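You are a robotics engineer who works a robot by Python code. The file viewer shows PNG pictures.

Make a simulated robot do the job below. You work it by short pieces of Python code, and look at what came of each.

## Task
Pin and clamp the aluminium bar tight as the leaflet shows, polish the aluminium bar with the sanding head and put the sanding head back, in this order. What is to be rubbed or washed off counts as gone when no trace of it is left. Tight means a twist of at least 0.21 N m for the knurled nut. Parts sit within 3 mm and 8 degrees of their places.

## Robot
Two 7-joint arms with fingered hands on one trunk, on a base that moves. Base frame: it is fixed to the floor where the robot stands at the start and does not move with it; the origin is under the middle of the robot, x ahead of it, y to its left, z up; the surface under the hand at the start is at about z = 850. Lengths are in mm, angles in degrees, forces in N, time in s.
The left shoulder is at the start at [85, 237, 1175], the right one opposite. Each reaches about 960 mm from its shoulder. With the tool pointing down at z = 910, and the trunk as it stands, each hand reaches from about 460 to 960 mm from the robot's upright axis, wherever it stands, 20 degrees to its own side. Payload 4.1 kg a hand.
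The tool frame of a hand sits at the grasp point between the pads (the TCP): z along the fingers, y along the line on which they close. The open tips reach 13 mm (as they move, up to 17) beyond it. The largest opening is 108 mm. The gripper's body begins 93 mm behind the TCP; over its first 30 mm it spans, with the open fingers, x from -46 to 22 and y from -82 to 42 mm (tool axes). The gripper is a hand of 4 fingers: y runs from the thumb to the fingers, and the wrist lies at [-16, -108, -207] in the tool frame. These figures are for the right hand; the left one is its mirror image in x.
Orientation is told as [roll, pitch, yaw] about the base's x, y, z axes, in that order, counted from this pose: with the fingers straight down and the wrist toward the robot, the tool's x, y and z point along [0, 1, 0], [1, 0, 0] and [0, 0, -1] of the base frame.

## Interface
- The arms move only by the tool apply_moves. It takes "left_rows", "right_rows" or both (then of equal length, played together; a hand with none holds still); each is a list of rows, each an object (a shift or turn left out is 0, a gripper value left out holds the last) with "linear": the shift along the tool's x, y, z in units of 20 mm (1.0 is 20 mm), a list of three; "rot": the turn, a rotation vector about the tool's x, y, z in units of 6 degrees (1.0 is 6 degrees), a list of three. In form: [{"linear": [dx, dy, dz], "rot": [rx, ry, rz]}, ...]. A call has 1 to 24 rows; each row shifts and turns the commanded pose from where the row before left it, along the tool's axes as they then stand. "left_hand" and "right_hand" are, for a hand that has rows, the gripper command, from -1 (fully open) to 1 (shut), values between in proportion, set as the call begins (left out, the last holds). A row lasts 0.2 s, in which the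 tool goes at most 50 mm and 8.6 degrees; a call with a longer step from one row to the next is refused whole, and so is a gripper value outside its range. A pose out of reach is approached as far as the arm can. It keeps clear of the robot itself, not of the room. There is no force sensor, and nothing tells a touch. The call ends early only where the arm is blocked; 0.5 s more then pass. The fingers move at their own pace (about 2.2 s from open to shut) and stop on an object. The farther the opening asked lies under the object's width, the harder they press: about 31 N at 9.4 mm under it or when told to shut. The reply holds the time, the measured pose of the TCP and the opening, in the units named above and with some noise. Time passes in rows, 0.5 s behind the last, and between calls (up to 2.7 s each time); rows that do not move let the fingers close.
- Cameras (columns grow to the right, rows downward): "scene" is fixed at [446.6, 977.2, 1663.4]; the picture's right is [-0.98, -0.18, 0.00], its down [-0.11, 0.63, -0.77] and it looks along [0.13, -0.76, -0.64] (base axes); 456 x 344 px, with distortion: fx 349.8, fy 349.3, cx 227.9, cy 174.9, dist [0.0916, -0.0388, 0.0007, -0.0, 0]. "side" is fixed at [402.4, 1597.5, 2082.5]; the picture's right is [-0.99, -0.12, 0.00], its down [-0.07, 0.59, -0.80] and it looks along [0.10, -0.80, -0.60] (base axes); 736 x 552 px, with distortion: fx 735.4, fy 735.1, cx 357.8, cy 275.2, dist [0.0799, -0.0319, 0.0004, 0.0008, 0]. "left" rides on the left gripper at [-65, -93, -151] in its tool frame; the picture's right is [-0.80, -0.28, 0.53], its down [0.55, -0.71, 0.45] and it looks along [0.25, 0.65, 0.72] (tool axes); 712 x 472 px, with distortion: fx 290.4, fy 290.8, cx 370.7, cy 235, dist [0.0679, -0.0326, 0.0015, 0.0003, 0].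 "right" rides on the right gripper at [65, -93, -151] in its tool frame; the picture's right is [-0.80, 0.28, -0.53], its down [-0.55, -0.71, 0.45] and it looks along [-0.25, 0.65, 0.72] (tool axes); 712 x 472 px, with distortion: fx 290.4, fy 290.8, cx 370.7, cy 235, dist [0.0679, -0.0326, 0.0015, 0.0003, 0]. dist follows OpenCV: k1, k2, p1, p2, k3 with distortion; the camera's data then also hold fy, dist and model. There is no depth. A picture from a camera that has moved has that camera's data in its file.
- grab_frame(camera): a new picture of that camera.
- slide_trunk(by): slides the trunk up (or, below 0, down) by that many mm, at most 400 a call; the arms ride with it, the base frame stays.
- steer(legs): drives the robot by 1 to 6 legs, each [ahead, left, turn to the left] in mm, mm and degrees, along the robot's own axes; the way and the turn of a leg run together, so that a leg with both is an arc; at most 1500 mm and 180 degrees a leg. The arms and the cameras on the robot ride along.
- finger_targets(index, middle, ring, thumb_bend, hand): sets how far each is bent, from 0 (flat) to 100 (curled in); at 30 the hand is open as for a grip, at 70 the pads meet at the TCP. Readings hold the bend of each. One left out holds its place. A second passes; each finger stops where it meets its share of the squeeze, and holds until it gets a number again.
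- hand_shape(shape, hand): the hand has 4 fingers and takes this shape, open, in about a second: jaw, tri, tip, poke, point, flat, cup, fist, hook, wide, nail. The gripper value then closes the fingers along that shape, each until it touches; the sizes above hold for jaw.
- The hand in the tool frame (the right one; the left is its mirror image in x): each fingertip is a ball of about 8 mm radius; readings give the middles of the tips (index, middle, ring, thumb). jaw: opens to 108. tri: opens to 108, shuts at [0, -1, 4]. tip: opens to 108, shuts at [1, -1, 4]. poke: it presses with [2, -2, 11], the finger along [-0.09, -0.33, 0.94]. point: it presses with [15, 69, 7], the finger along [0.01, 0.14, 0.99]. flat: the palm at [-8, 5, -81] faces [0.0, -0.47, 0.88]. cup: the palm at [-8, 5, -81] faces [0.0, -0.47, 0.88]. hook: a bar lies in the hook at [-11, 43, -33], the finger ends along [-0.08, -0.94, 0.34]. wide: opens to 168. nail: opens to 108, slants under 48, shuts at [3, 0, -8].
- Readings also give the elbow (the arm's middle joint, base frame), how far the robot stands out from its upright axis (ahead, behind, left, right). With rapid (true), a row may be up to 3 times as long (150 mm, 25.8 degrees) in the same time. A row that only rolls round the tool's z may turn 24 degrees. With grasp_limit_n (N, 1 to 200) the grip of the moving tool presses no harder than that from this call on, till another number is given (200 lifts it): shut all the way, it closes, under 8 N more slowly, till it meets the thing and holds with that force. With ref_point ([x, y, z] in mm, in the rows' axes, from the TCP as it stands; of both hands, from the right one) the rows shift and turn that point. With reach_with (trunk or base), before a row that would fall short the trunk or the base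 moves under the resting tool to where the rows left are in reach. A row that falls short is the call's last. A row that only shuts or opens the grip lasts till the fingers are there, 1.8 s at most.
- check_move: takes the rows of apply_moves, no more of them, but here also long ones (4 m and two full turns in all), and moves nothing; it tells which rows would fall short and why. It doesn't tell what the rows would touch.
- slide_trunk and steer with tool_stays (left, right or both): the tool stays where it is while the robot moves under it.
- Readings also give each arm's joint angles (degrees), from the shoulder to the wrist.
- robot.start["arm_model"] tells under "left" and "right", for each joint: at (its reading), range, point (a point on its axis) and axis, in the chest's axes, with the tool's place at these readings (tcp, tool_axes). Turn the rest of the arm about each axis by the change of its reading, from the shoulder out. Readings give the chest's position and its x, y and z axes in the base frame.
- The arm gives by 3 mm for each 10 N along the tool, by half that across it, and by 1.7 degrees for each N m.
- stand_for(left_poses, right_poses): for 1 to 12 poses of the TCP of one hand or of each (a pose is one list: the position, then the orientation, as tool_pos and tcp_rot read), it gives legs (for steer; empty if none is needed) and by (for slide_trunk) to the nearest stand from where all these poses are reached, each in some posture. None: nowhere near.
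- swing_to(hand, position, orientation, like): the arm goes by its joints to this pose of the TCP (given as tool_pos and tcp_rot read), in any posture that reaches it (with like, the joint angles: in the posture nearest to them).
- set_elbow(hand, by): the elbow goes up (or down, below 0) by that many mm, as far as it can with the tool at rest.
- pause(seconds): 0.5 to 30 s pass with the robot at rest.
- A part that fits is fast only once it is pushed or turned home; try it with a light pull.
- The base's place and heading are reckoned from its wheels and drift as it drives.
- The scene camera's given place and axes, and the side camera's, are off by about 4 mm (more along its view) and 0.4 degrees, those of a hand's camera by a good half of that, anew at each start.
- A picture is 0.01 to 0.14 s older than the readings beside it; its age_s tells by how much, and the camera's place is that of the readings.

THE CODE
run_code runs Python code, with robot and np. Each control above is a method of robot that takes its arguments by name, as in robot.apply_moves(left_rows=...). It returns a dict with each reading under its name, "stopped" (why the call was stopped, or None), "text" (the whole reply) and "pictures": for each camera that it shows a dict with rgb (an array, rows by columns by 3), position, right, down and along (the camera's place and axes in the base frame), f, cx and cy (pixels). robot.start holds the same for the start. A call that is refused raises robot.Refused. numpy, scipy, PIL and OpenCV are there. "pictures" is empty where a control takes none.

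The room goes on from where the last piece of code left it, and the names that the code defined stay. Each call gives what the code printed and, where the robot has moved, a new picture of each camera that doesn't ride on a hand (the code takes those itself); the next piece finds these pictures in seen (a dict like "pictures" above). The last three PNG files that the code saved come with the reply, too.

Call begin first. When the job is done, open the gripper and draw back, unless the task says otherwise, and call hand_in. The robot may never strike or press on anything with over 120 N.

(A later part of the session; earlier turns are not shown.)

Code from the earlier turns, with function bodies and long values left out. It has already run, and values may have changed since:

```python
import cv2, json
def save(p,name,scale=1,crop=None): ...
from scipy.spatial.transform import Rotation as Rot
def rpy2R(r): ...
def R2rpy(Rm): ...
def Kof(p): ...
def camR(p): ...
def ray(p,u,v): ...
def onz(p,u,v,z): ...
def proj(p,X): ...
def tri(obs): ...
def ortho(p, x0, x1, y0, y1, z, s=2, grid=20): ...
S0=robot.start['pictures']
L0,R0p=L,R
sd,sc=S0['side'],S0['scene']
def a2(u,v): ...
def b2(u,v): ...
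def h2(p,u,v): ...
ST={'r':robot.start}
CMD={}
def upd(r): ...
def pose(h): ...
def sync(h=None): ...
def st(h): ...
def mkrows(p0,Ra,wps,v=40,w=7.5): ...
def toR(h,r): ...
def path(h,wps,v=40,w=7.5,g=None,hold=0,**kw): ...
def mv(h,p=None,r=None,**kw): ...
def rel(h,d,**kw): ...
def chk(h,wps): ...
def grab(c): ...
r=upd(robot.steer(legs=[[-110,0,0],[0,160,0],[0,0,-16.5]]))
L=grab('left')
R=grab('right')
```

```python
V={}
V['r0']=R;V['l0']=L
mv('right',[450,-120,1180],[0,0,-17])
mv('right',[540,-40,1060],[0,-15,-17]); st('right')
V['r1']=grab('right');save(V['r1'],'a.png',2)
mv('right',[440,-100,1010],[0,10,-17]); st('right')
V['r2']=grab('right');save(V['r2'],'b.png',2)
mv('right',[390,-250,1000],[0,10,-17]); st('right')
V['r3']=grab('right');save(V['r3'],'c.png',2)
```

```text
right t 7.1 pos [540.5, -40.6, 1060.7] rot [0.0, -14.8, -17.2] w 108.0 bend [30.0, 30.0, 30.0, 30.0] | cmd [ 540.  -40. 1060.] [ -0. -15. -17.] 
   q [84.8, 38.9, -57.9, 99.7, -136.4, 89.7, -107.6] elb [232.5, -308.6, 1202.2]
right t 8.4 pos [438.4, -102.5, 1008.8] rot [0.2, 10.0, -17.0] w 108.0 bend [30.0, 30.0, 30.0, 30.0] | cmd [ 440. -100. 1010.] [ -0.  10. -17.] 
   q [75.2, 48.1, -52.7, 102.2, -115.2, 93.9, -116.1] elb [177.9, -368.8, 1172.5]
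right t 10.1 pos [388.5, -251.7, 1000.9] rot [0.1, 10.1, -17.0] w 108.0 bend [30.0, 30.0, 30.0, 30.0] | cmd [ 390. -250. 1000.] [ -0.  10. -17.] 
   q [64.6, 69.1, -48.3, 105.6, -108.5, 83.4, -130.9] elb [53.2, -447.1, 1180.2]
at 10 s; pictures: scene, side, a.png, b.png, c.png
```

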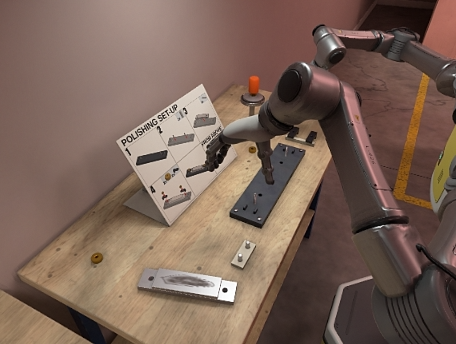

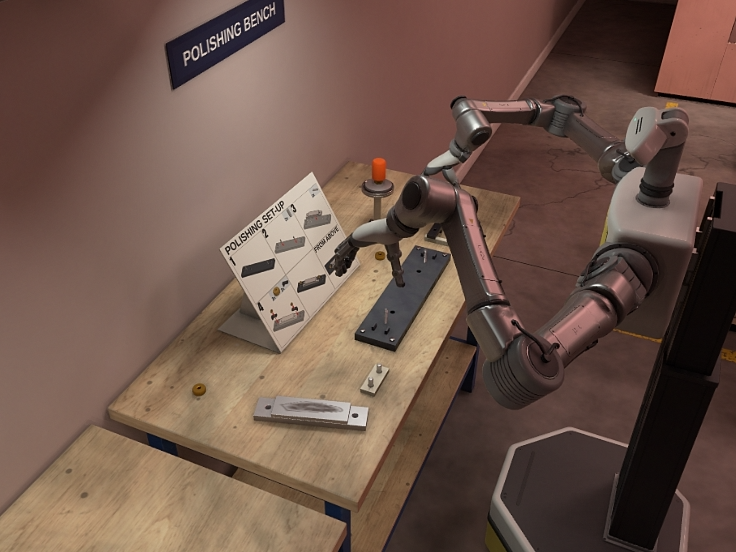

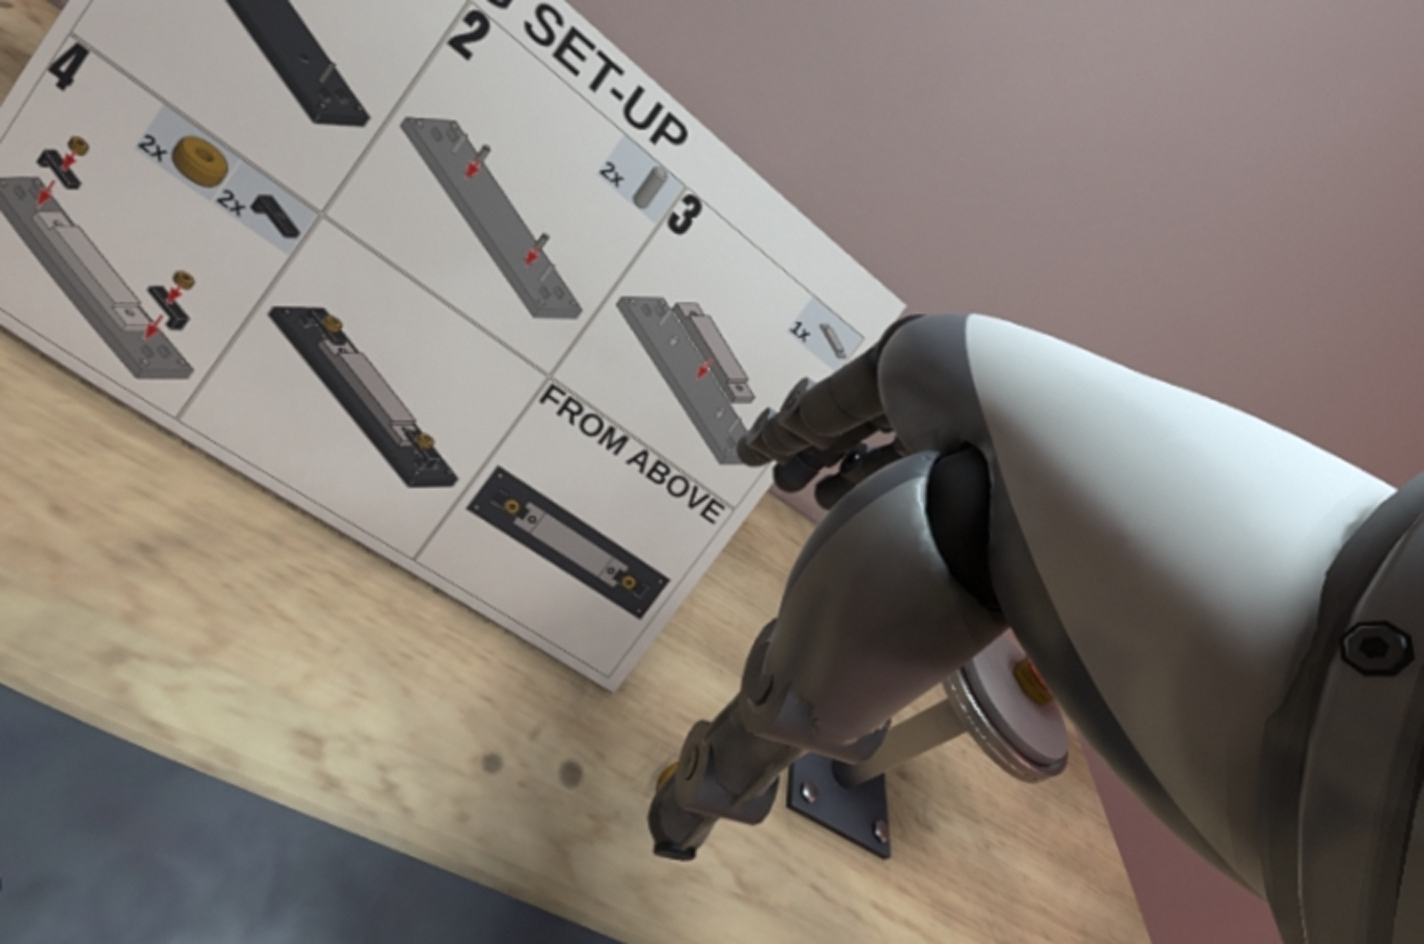

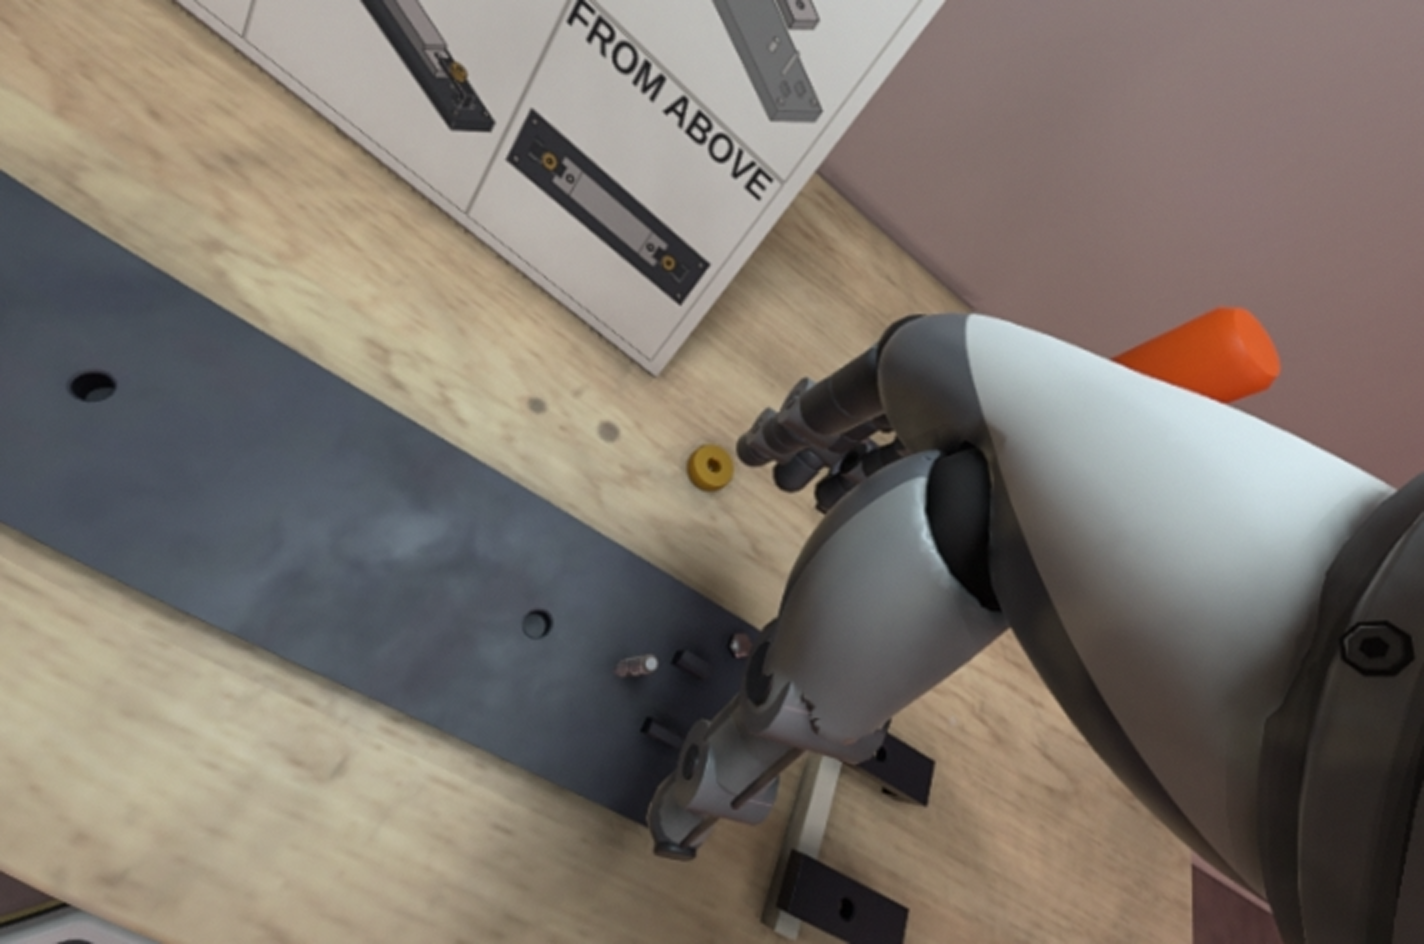

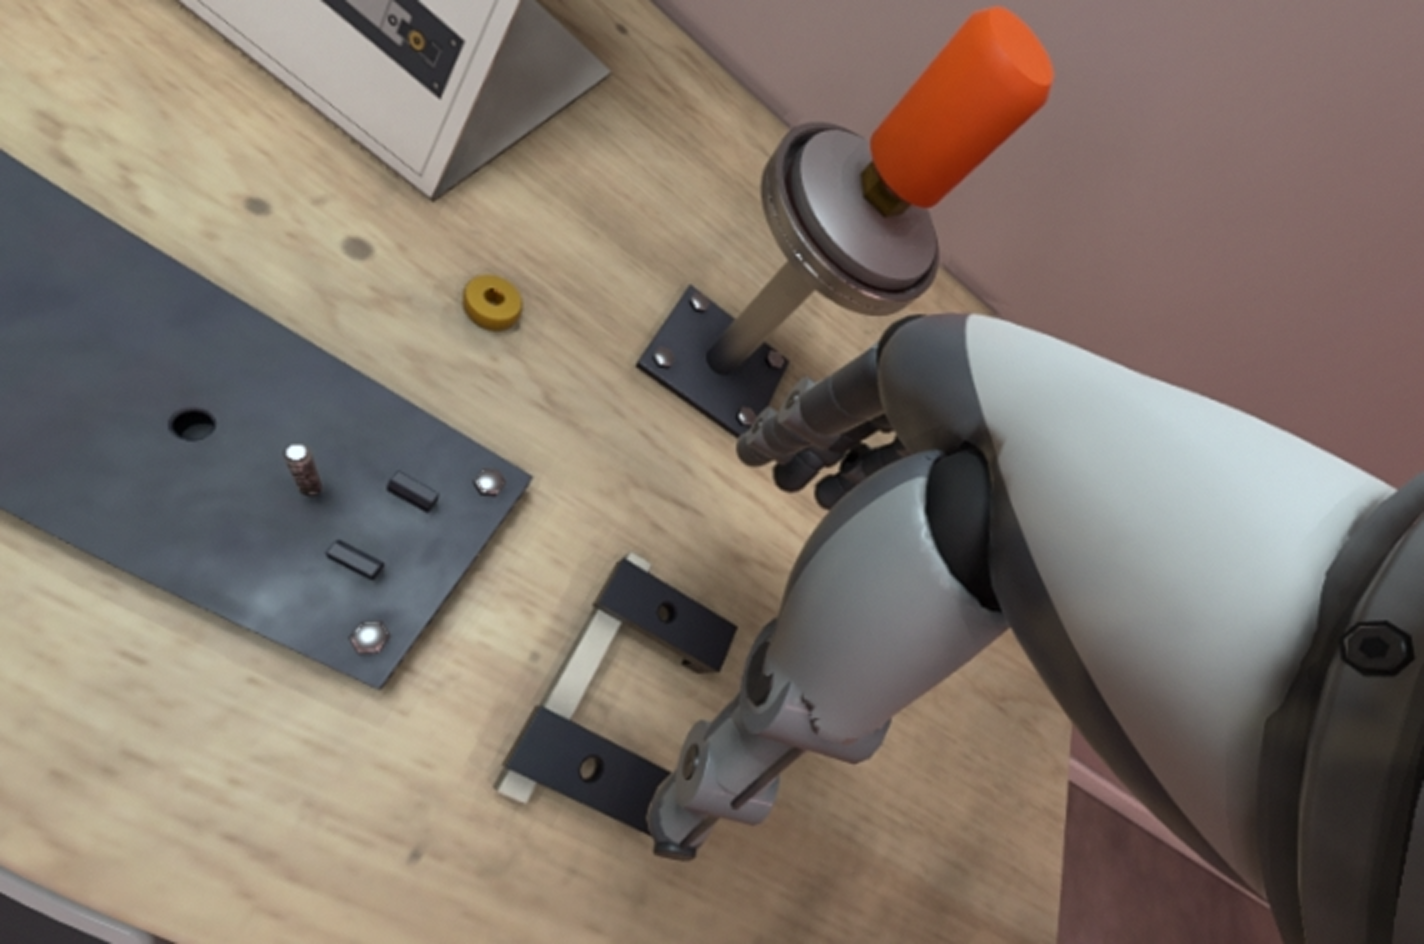

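```python
def planeview(p,O,ex,ey,w,h,s):
    a,b=np.meshgrid(np.arange(0,w,1/s),np.arange(0,h,1/s))
    P=np.array(O)+a.reshape(-1,1)*ex+b.reshape(-1,1)*ey
    Xc=(P-np.array(p['position']))@camR(p).T
    x=Xc[:,0]/Xc[:,2];y=Xc[:,1]/Xc[:,2];r2=x*x+y*y;k1,k2,p1,p2,k3=p['dist'];f=1+k1*r2+k2*r2**2
    u=(x*f+2*p1*x*y+p2*(r2+2*x*x))*p['f']+p['cx'];v=(y*f+p1*(r2+2*y*y)+2*p2*x*y)*p['fy']+p['cy']
    bad=(Xc[:,2]<=0)|(r2>2.6);u[bad]=-10;v[bad]=-10
    return cv2.remap(p['rgb'],u.reshape(a.shape).astype('f4'),v.reshape(a.shape).astype('f4'),cv2.INTER_CUBIC)
TL=np.array([893.2,238.2,1113.1]);TR=np.array([744,-149.3,1113.5]);BL=np.array([755.7,289.7,847.5])
ex=(TR-TL)/np.linalg.norm(TR-TL);ey=(BL-TL)/np.linalg.norm(BL-TL)
save(planeview(V['r1'],TL,ex,ey,420,310,3.5),'a.png')
im=planeview(V['r2'],TL+ex*270+ey*190,ex,ey,150,100,8); save((255*(im/255.)**.6).astype('u1'),'b.png')
save((255*(V['r3']['rgb']/255.)**.6).astype('u1'),'c.png',5,(130,200,400,440))
```

```text
at 10 s; pictures: a.png, b.png, c.png
```

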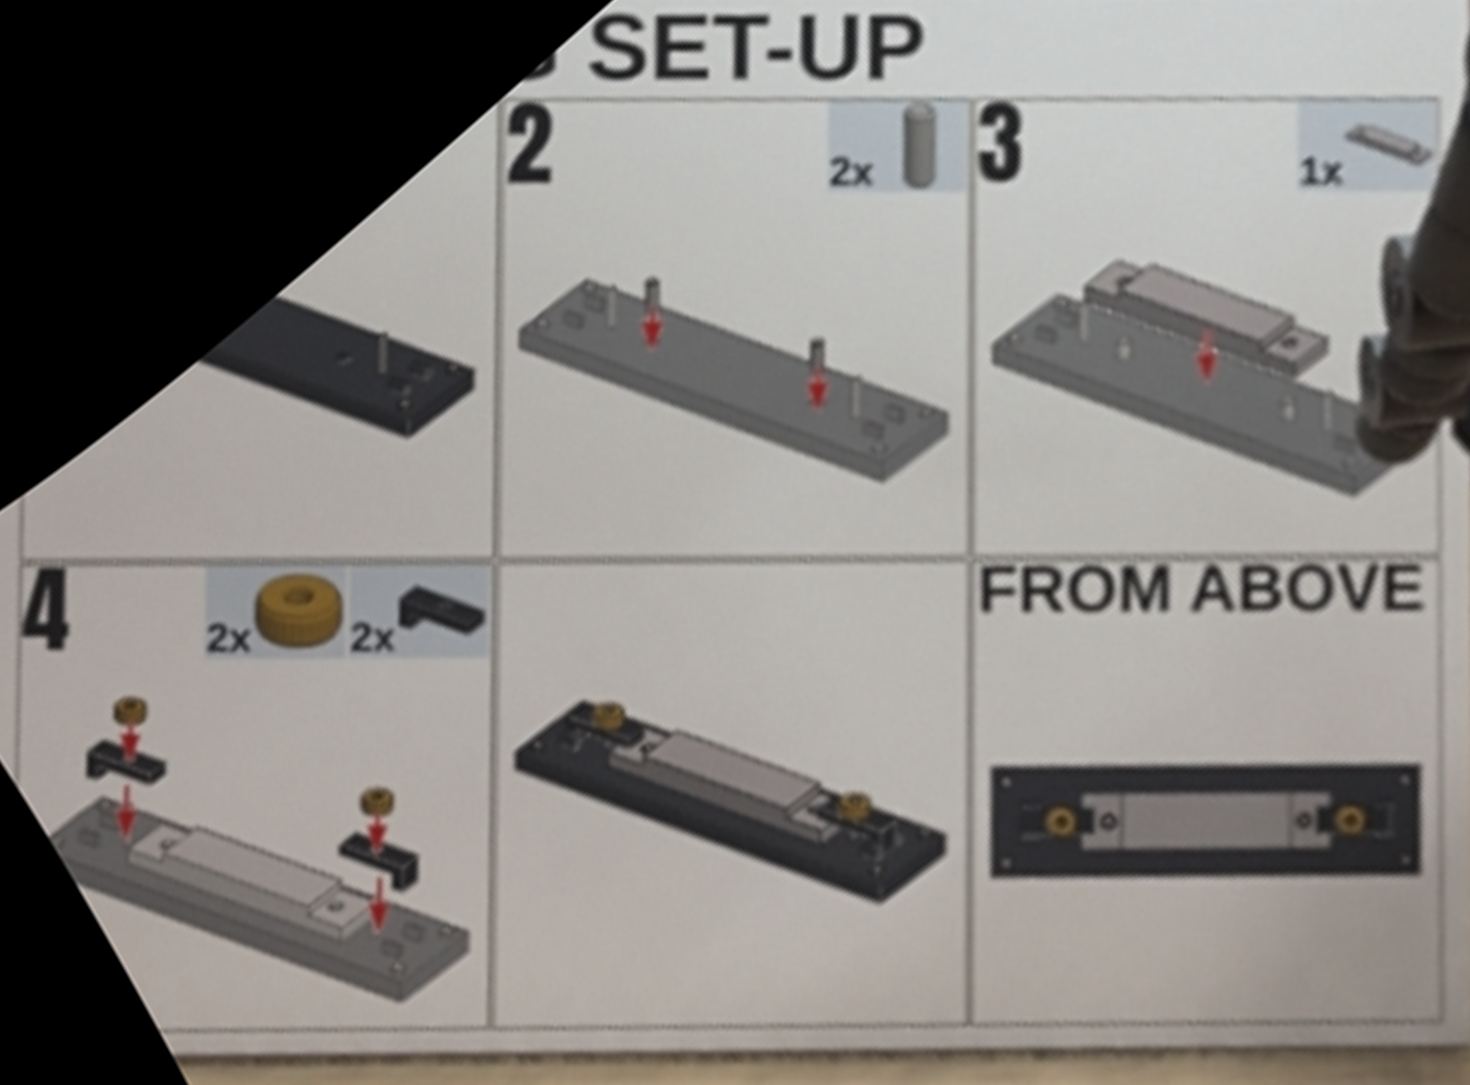

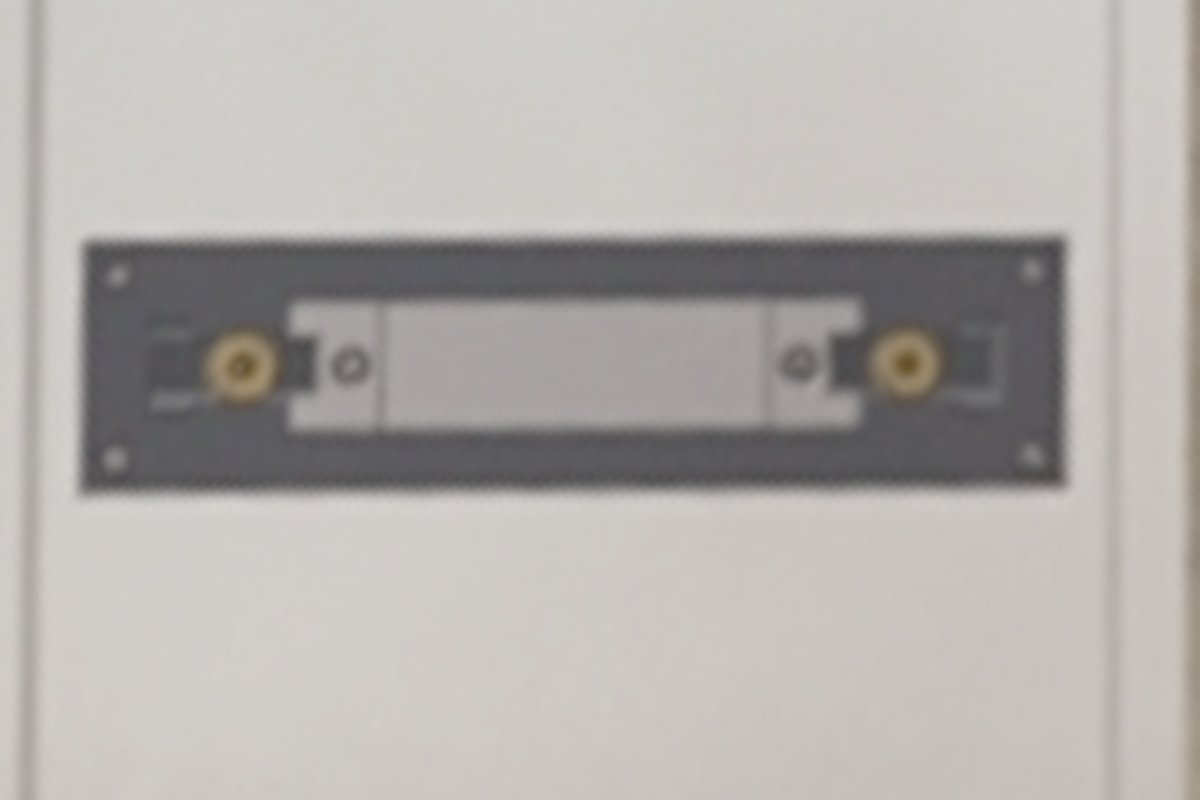

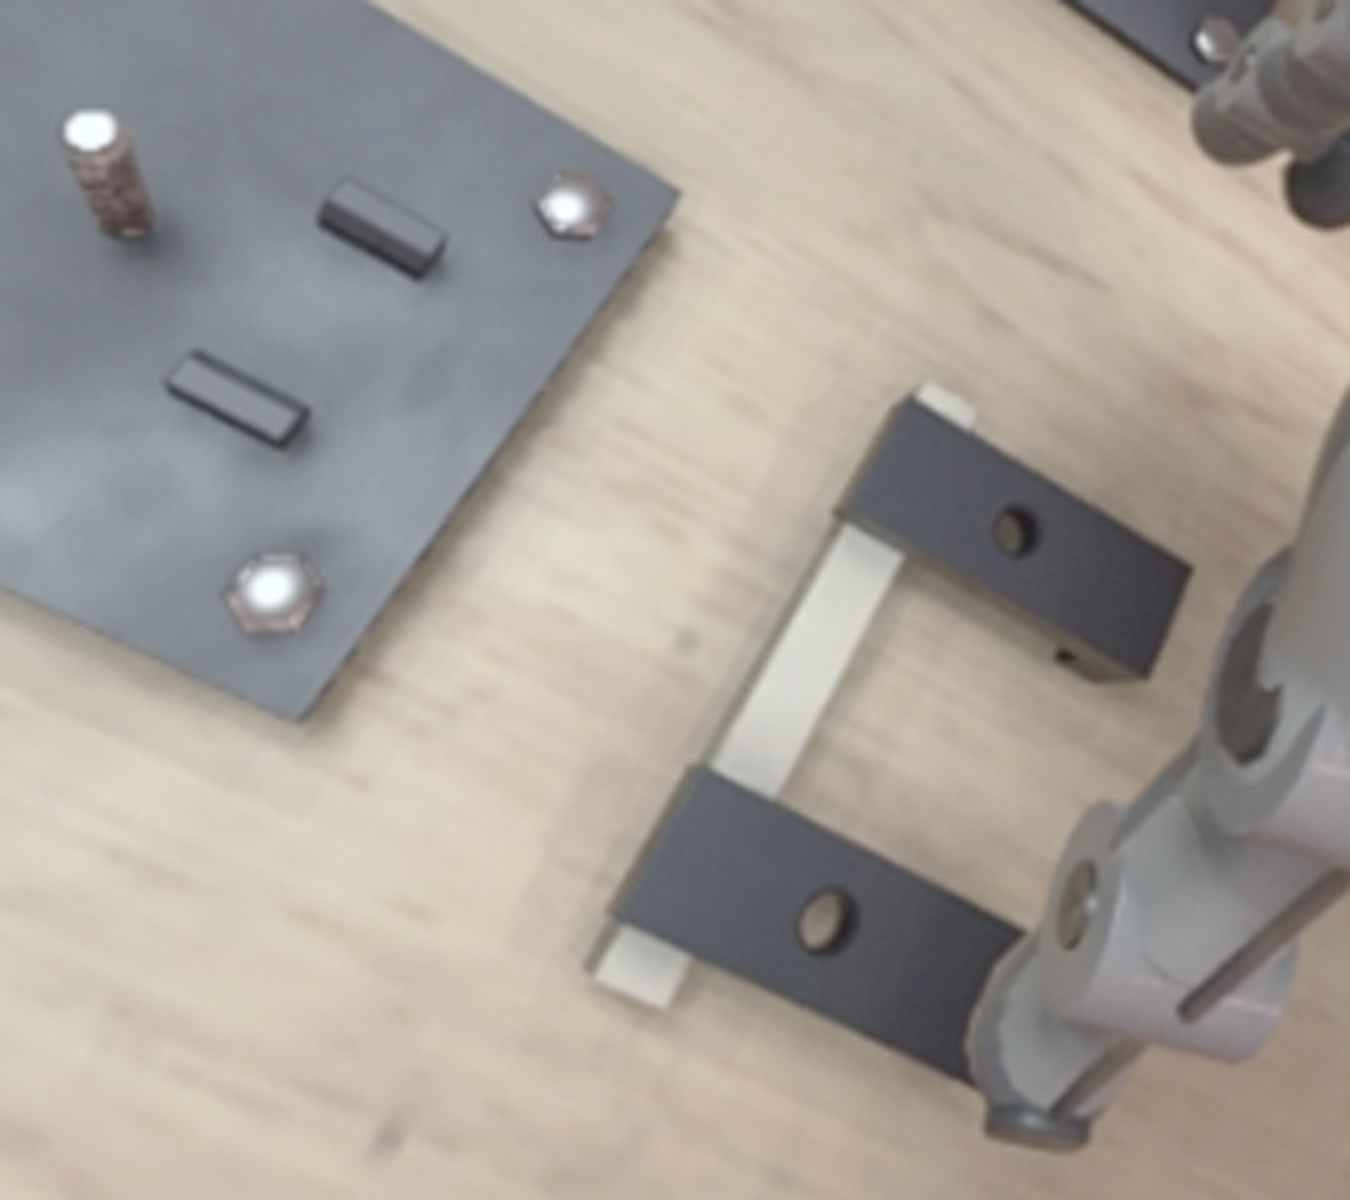

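```python
ps=[grab('right') for i in range(6)]
print(np.array([np.r_[p['position'],p['along']*1000] for p in ps]))
for i in range(4):
    r=upd(robot.pause(seconds=0.5)); print(r['right_tool_pos'],r['right_tcp_rot'],grab('right')['position'],r['robot x, y, heading'])
```

```text
[[ 345.6 -170.1 1165.4  420.7 -387.9 -820.1]
 [ 345.6 -170.1 1165.4  420.7 -387.9 -820.1]
 [ 345.6 -170.1 1165.4  420.7 -387.9 -820.1]
 [ 345.6 -170.1 1165.4  420.7 -387.9 -820.1]
 [ 345.6 -170.1 1165.4  420.7 -387.9 -820.1]
 [ 345.6 -170.1 1165.4  420.7 -387.9 -820.1]]
[388.0, -250.8, 999.3] [0.1, 10.1, -17.0] [ 345.  -170.4 1165.4] [-109.3, 158.2, -16.7]
[388.1, -250.8, 999.4] [0.1, 10.1, -17.0] [ 345.1 -170.4 1165.5] [-109.3, 158.2, -16.7]
[388.1, -250.8, 999.4] [0.1, 10.1, -17.0] [ 345.1 -170.4 1165.5] [-109.3, 158.2, -16.7]
[388.1, -250.8, 999.4] [0.1, 10.1, -17.0] [ 345.1 -170.4 1165.5] [-109.3, 158.2, -16.7]
at 12 s; pictures: scene, side
```

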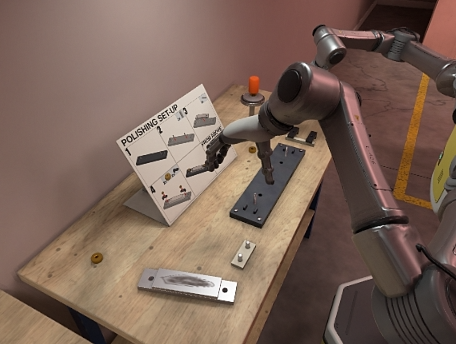

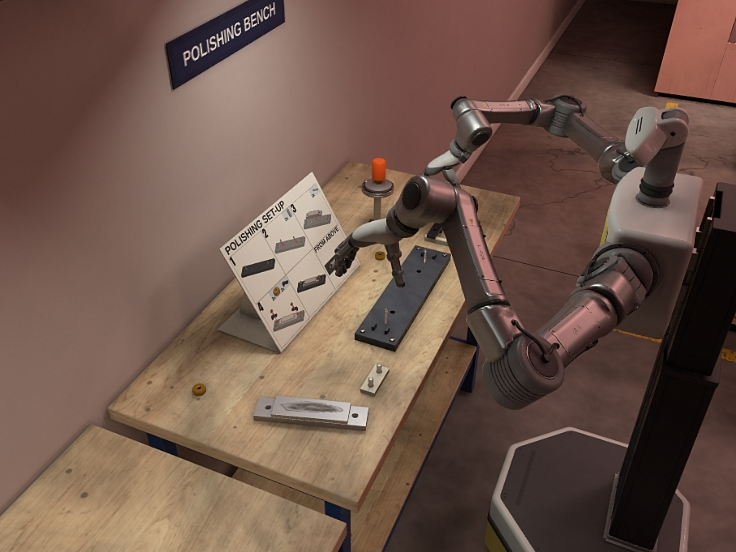

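```python
def snap(h,wait=0.7):
    if wait: upd(robot.pause(seconds=wait))
    p=grab(h); p['tp'],p['tR']=pose(h); p['hand']=h; p['rd']=ST['r']; return p
CV=[]
CV.append(snap('right'))
for P,O in [([420,-150,1000],[0,10,-17]),([430,-120,980],[0,5,25]),([440,-80,1010],[0,0,55]),([500,60,1000],[0,10,20]),([510,120,980],[0,10,-17]),([460,-40,1040],[20,5,-17]),([400,-130,990],[-15,15,-45]),([430,-60,950],[0,0,-17])]:
    mv('right',P,O); CV.append(snap('right')); st('right')
def mosaic(ims,n,name,s=1):
    ims=[i['rgb'] if isinstance(i,dict) else i for i in ims]
    while len(ims)%n: ims.append(np.zeros_like(ims[0]))
    save(np.vstack([np.hstack(ims[i:i+n]) for i in range(0,len(ims),n)]),name,s)
mosaic(CV,3,'a.png',.8)
```

```text
right t 15.3 pos [417.9, -151.1, 1001.3] rot [-0.1, 10.0, -17.0] w 108.0 bend [30.0, 30.0, 30.0, 30.0] | cmd [ 420. -150. 1000.] [ -0.  10. -17.] 
   q [71.8, 55.5, -51.5, 105.2, -113.2, 91.0, -119.7] elb [137.9, -401.4, 1170.6]
right t 17.7 pos [429.9, -120.3, 980.7] rot [0.0, 4.8, 25.0] w 108.0 bend [30.0, 30.0, 30.0, 30.0] | cmd [ 430. -120.  980.] [-0.  5. 25.] 
   q [65.7, 55.8, -50.3, 102.4, -103.4, 71.0, -164.1] elb [122.5, -407.5, 1139.6]
time_s: 19.2
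left_tool_pos: [521.8, 405.5, 1203.2]
left_tcp_rot: [0.0, 0.2, -16.7]
left_gripper_width: 107.8
left_shape: jaw
left_bend: [30.0, 30.0, 30.0, 30.0]
left_fingertips: [[-9.1, 61.4, 4.4], [10.2, 62.1, 4.0], [28.1, 62.5, 0.3], [6.7, -61.0, 2.1]]
left_joint angles: [44.7, 92.1, -7.1, 124.4, 
right t 19.9 pos [431.6, -111.4, 987.9] rot [0.2, 3.6, 32.4] w 108.0 bend [30.0, 30.0, 30.0, 30.0] | cmd [ 431.6 -111.5  987.8] [ 0.2  3.6 32.4] 
   q [73.7, 59.2, -62.4, 100.9, -94.0, 60.7, -171.7] elb [123.1, -411.7, 1185.1]
right t 22.1 pos [501.2, 61.6, 998.8] rot [0.0, 10.1, 20.1] w 108.0 bend [30.0, 30.0, 30.0, 30.0] | cmd [ 500.   60. 1000.] [ 0. 10. 20.] 
   q [88.6, 31.5, -68.5, 82.8, -102.5, 72.0, -146.3] elb [259.4, -259.6, 1209.8]
right t 24.4 pos [510.3, 120.6, 977.6] rot [0.0, 10.1, -16.7] w 108.0 bend [30.0, 30.0, 30.0, 30.0] | cmd [510. 120. 980.] [ -0.  10. -17.] 
   q [94.7, 19.2, -73.3, 76.4, -111.4, 84.3, -103.0] elb [286.5, -174.1, 1225.6]
right t 26.6 pos [459.5, -38.5, 1039.3] rot [19.8, 5.0, -17.1] w 108.0 bend [30.0, 30.0, 30.0, 30.0] | cmd [ 460.  -40. 1040.] [ 20.   5. -17.] 
   q [83.5, 53.1, -63.9, 105.5, -109.1, 70.2, -99.0] elb [169.3, -375.8, 1224.8]
right t 29.5 pos [400.0, -127.3, 988.0] rot [-14.8, 14.9, -44.8] w 108.0 bend [30.0, 30.0, 30.0, 30.0] | cmd [ 400. -130.  990.] [-15.  15. -45.] 
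   q [91.5, 47.5, -78.1, 96.9, -102.2, 100.6, -92.4] elb [200.4, -337.7, 1256.1]
right t 31.6 pos [429.3, -58.4, 950.0] rot [-0.1, 0.1, -17.2] w 108.0 bend [30.0, 30.0, 30.0, 30.0] | cmd [430. -60. 950.] [  0.   0. -17.] 
   q [87.1, 47.3, -77.3, 111.8, -123.0, 80.8, -92.8] elb [197.1, -344.2, 1229.3]
at 32 s; pictures: scene, side, a.png
```

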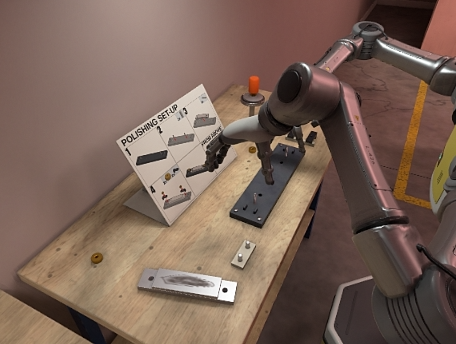

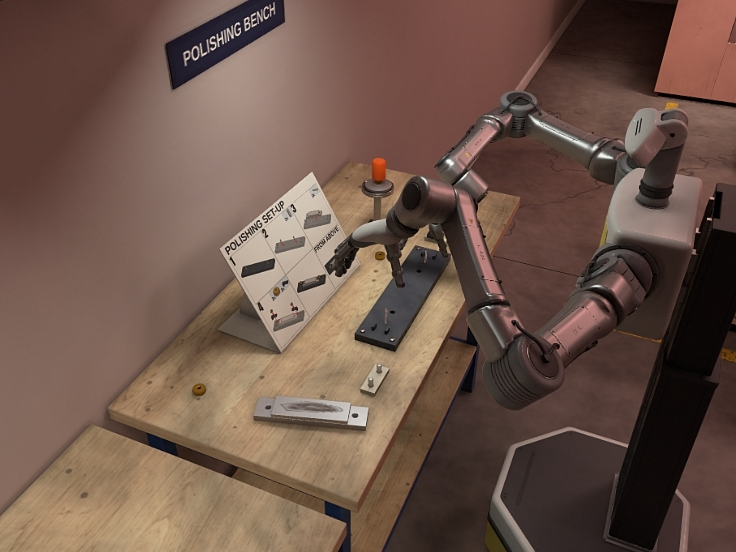

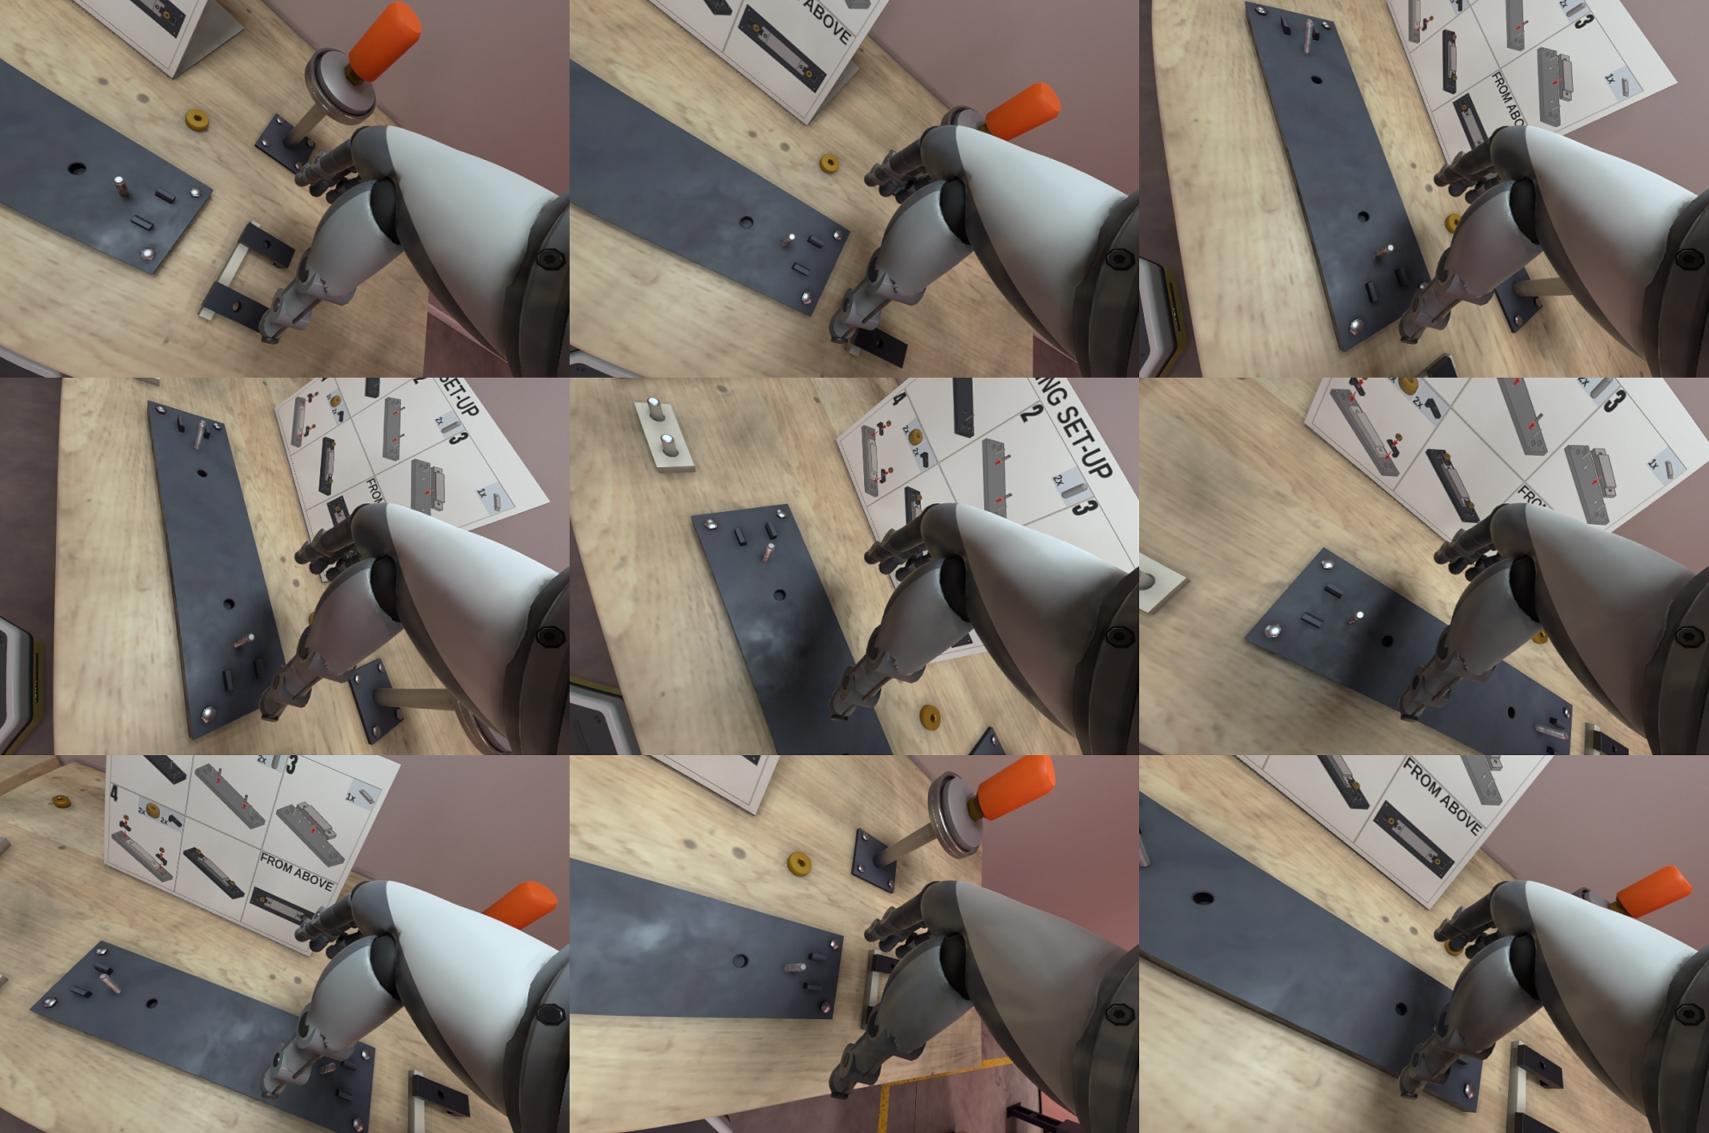

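```python
from scipy.optimize import least_squares
from scipy.sparse import lil_matrix
hp=np.array([(630,880),(640,790),(680,715),(735,685),(745,625),(780,565),(800,505),(765,500),(725,455),(745,400),(795,370),(865,335),(895,300),(985,300),(1424,460),(1424,944),(1215,944),(1140,860),(1050,760),(995,665),(905,730),(890,775),(795,780),(785,835),(720,845),(705,880)])/2
HM={'right':np.full((472,712),255,'u1'),'left':np.full((472,712),255,'u1')}
cv2.fillPoly(HM['right'],[hp.astype(int)],0)
hl=hp.copy();hl[:,0]=741.4-hl[:,0];cv2.fillPoly(HM['left'],[hl.astype(int)],0);HM['left'][230:,:40]=0
ZT=848
planes={'table':(np.array([950,620,ZT]),np.array([0,-1.,0]),np.array([-1.,0,0]),1050,700),'leaf':(TL,ex,ey,415,300)}
def pv(p,pl,s):
    im=planeview(p,*planes[pl],s); q=dict(p); q['rgb']=HM[p['hand']]; m=planeview(q,*planes[pl],s)>250
    g=cv2.cvtColor(im,cv2.COLOR_RGB2GRAY).astype('f4')
    if pl=='table':
        f=cv2.GaussianBlur(im,(0,0),1).astype('f4'); m&=(f[...,0]>f[...,2]*1.2)&(f[...,1]>f[...,2]*1.1)&(g>70)
    g=cv2.GaussianBlur(g,(0,0),1.)/(cv2.GaussianBlur(g,(0,0),6)+1)-1
    return g,m
def tracks(views,pl,s=1.5,hw=16,sr=9,step=24,thr=.75):
    O,e1,e2,_,_=planes[pl]
    G=[pv(p,pl,s) for p in views]
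    Ms=[cv2.erode(m.astype('u1'),np.ones((2*hw+5,2*hw+5),'u1'))>0 for g,m in G]
    out=[];H,W=G[0][0].shape
    for r in range(40,H-40,step):
        for c in range(40,W-40,step):
            X=O+e1*c/s+e2*r/s
            vs=[i for i in range(len(views)) if Ms[i][r,c]]
            if len(vs)<3: continue
            vs.sort(key=lambda i:np.linalg.norm(views[i]['position']-X))
            T=G[vs[0]][0][r-hw:r+hw+1,c-hw:c+hw+1]
            gx,gy=np.gradient(T);ev=np.linalg.eigvalsh([[(gx*gx).sum(),(gx*gy).sum()],[(gx*gy).sum(),(gy*gy).sum()]])
            if ev[0]<.15*ev[1]: continue
            ob=[(vs[0],proj(views[vs[0]],X))]
            for i in vs[1:]:
                m=cv2.matchTemplate(G[i][0][r-hw-sr:r+hw+sr+1,c-hw-sr:c+hw+sr+1],T,cv2.TM_CCOEFF_NORMED)
                a,b=np.unravel_index(m.argmax(),m.shape)
                if m[a,b]<thr or min(a,b)==0 or max(a,b)==2*sr: continue
                da=.5*(m[a-1,b]-m[a+1,b])/(m[a-1,b]-2*m[a,b]+m[a+1,b]);db=.5*(m[a,b-1]-m[a,b+1])/(m[a,b-1]-2*m[a,b]+m[a,b+1])
                ob.append((i,proj(views[i],O+e1*(c+b+db-sr)/s+e2*(r+a+da-sr)/s)))
            if len(ob)>=3: out.append((X,ob,pl))
    return out
T=tracks(CV,'table')+tracks(CV,'leaf')
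print(len(T),sum(t[2]=='table' for t in T),np.bincount([o[0] for t in T for o in t[1]]))
def corr(p,m,e=None):
    q=dict(p);C=camR(p);pos=np.array(p['position'])+C.T@m[:3];C=Rot.from_rotvec(m[3:],degrees=True).as_matrix()@C
    if e is not None: pos=pos+e[:3];C=C@Rot.from_rotvec(e[3:],degrees=True).as_matrix()
    q['position']=pos;q['right'],q['down'],q['along']=C;return q
def BA(views,T,sp=.3,sa=.05):
    nv=len(views);vi=np.array([o[0] for t in T for o in t[1]]);ti=np.array([k for k,t in enumerate(T) for o in t[1]]);uv=np.array([o[1] for t in T for o in t[1]])
    dirs=np.zeros((len(uv),2))
    for i,p in enumerate(views):
        if (vi==i).any(): dirs[vi==i]=cv2.undistortPointsIter(uv[vi==i][:,None],Kof(p),np.array(p['dist']),None,None,(3,50,1e-9))[:,0]
    wt=np.ones(len(uv))
    def cams(x): return [corr(p,x[:6] if p['hand']=='right' else x[6:12],x[12+6*i:18+6*i]) for i,p in enumerate(views)]
    def f(x,full=False):
        cs=cams(x);Cs=np.array([[c['right'],c['down'],c['along']] for c in cs])[vi];os=np.array([c['position'] for c in cs])[vi]
        d=np.einsum('nij,ni->nj',Cs,np.c_[dirs,np.ones(len(dirs))]);d/=np.linalg.norm(d,axis=1)[:,None]
        M=(np.eye(3)-d[:,:,None]*d[:,None,:])*(wt**2)[:,None,None]
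        A=np.zeros((len(T),3,3));b=np.zeros((len(T),3));np.add.at(A,ti,M);np.add.at(b,ti,np.einsum('nij,nj->ni',M,os))
        X=np.linalg.solve(A+1e-9*np.eye(3),b[...,None])[...,0]
        Xc=np.einsum('nij,nj->ni',Cs,X[ti]-os);r=(Xc[:,:2]/Xc[:,2:]-dirs)*290
        if full: return X,r
        return np.r_[(r*wt[:,None]).ravel()/.5,x[:12]/np.tile([2.5]*3+[.25]*3,2),x[12:]/np.tile([sp]*3+[sa]*3,nv)]
    x=np.zeros(12+6*nv);print('rms0',np.median(np.linalg.norm(f(x,True)[1],axis=1)))
    for it in range(3):
        s=least_squares(f,x);x=s.x;X,r=f(x,True);n=np.linalg.norm(r,axis=1);wt=1/np.sqrt(1+(n/.5)**2)
    print('rms',np.median(n));sdv=np.sqrt(np.diag(np.linalg.inv(s.jac.T@s.jac)))
    print('mount',np.round(x[:12],2).tolist(),'\nsd',np.round(sdv[:12],2).tolist());print(np.round(x[12:].reshape(-1,6),2).tolist())
    tb=np.array([t[2]=='table' for t in T]);print('table z',np.percentile(X[tb,2],[10,50,90]))
    return x,X,cams(x)
x,X,cs=BA(CV,T)
```

```text
414 295 [133 159 209 275 242 196 298  98 134]
rms0 0.7866340446854919
rms 0.08938710490236433
mount [1.14, -1.74, -1.81, 0.19, -0.24, -0.08, -0.0, -0.0, 0.0, 0.0, 0.0, -0.0] 
sd [0.5, 0.39, 0.68, 0.05, 0.05, 0.05, 2.5, 2.5, 2.5, 0.25, 0.25, 0.25]
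[[0.15, 0.03, 0.09, 0.0, 0.04, -0.02], [-0.49, -0.0, -0.45, 0.03, -0.09, -0.01], [0.11, -0.47, -0.38, 0.07, -0.02, 0.05], [0.06, 0.31, 0.39, -0.01, 0.07, 0.09], [0.35, -0.01, -0.51, -0.01, -0.07, -0.0], [-0.45, 0.13, -0.03, -0.0, -0.04, -0.05], [0.2, -0.16, 0.67, -0.04, 0.09, 0.05], [0.15, 0.25, -0.55, -0.05, -0.01, -0.04], [-0.09, -0.07, 0.77, 0.01, 0.08, -0.01]]
table z [851.4 851.9 852.5]
at 32 s; pictures: none, as the robot has not moved
```

```python
mv('right',[380,-200,1080],[0,0,-17])
CL=[]
for P,O in [([560,400,1050],[0,5,-17]),([600,520,1000],[0,10,-17]),([560,480,990],[0,5,15]),([540,400,980],[0,10,-50]),([520,300,990],[0,5,-60]),([540,260,980],[0,10,-17]),([520,200,1020],[-20,5,-17]),([500,180,990],[15,15,15]),([520,150,960],[0,0,-30])]:
    mv('left',P,O); CL.append(snap('left')); st('left')
mosaic(CL,3,'a.png',.8)
```

```text
left t 35.9 pos [559.3, 396.2, 1050.8] rot [-0.3, 4.9, -16.8] w 107.8 bend [30.0, 30.0, 30.0, 30.0] | cmd [ 560.  400. 1050.] [ -0.   5. -17.] 
   q [33.1, 82.7, -16.5, 124.2, 72.2, -81.8, 46.2] elb [256.0, 681.7, 1157.2]
left t 38.5 pos [598.0, 515.9, 1000.5] rot [-0.2, 9.8, -17.1] w 107.8 bend [30.0, 30.0, 30.0, 30.0] | cmd [ 600.  520. 1000.] [ -0.  10. -17.] 
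   q [23.2, 86.1, -13.5, 107.2, 78.9, -74.0, 25.7] elb [226.6, 701.3, 1160.5]
left t 40.8 pos [559.4, 476.6, 990.8] rot [0.1, 5.0, 14.9] w 107.8 bend [30.0, 30.0, 30.0, 30.0] | cmd [560. 480. 990.] [-0.  5. 15.] 
   q [19.9, 85.8, -16.1, 124.9, 58.4, -84.9, 73.8] elb [217.0, 701.0, 1154.7]
left t 43.6 pos [539.9, 397.8, 982.5] rot [-0.2, 9.9, -49.7] w 107.8 bend [30.0, 30.0, 30.0, 30.0] | cmd [540. 400. 980.] [ -0.  10. -50.] 
   q [28.2, 81.8, -17.7, 119.7, 86.2, -73.7, 8.1] elb [247.0, 684.0, 1142.5]
left t 45.5 pos [516.9, 295.2, 993.1] rot [0.2, 4.8, -59.9] w 107.8 bend [30.0, 30.0, 30.0, 30.0] | cmd [520. 300. 990.] [  0.   5. -60.] 
   q [36.4, 73.1, -22.5, 126.2, 82.1, -74.9, 11.3] elb [288.9, 649.2, 1109.3]
left t 48.4 pos [538.3, 257.9, 981.3] rot [0.0, 9.9, -17.0] w 107.8 bend [30.0, 30.0, 30.0, 30.0] | cmd [540. 260. 980.] [ -0.  10. -17.] 
   q [46.2, 63.3, -34.8, 126.7, 59.9, -94.3, 60.7] elb [337.6, 591.1, 1088.0]
left t 50.2 pos [517.7, 198.0, 1022.3] rot [-19.8, 5.0, -17.0] w 107.8 bend [30.0, 30.0, 30.0, 30.0] | cmd [ 520.  200. 1020.] [-20.   5. -17.] 
   q [41.9, 60.3, -25.1, 130.4, 63.0, -85.4, 70.6] elb [330.1, 587.3, 1066.1]
left t 52.5 pos [498.5, 176.1, 991.6] rot [14.8, 15.1, 15.1] w 107.8 bend [30.0, 30.0, 30.0, 30.0] | cmd [500. 180. 990.] [15. 15. 15.] 
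   q [74.9, 52.4, -61.8, 120.8, 74.2, -115.6, 103.5] elb [415.0, 465.6, 1166.3]
left t 55.0 pos [520.3, 147.7, 960.7] rot [0.0, -0.3, -29.8] w 107.8 bend [30.0, 30.0, 30.0, 30.0] | cmd [520. 150. 960.] [  0.   0. -30.] 
   q [65.2, 64.7, -67.2, 130.5, 47.8, -72.8, 72.1] elb [374.1, 555.1, 1156.4]
at 55 s; pictures: scene, side, a.png
```

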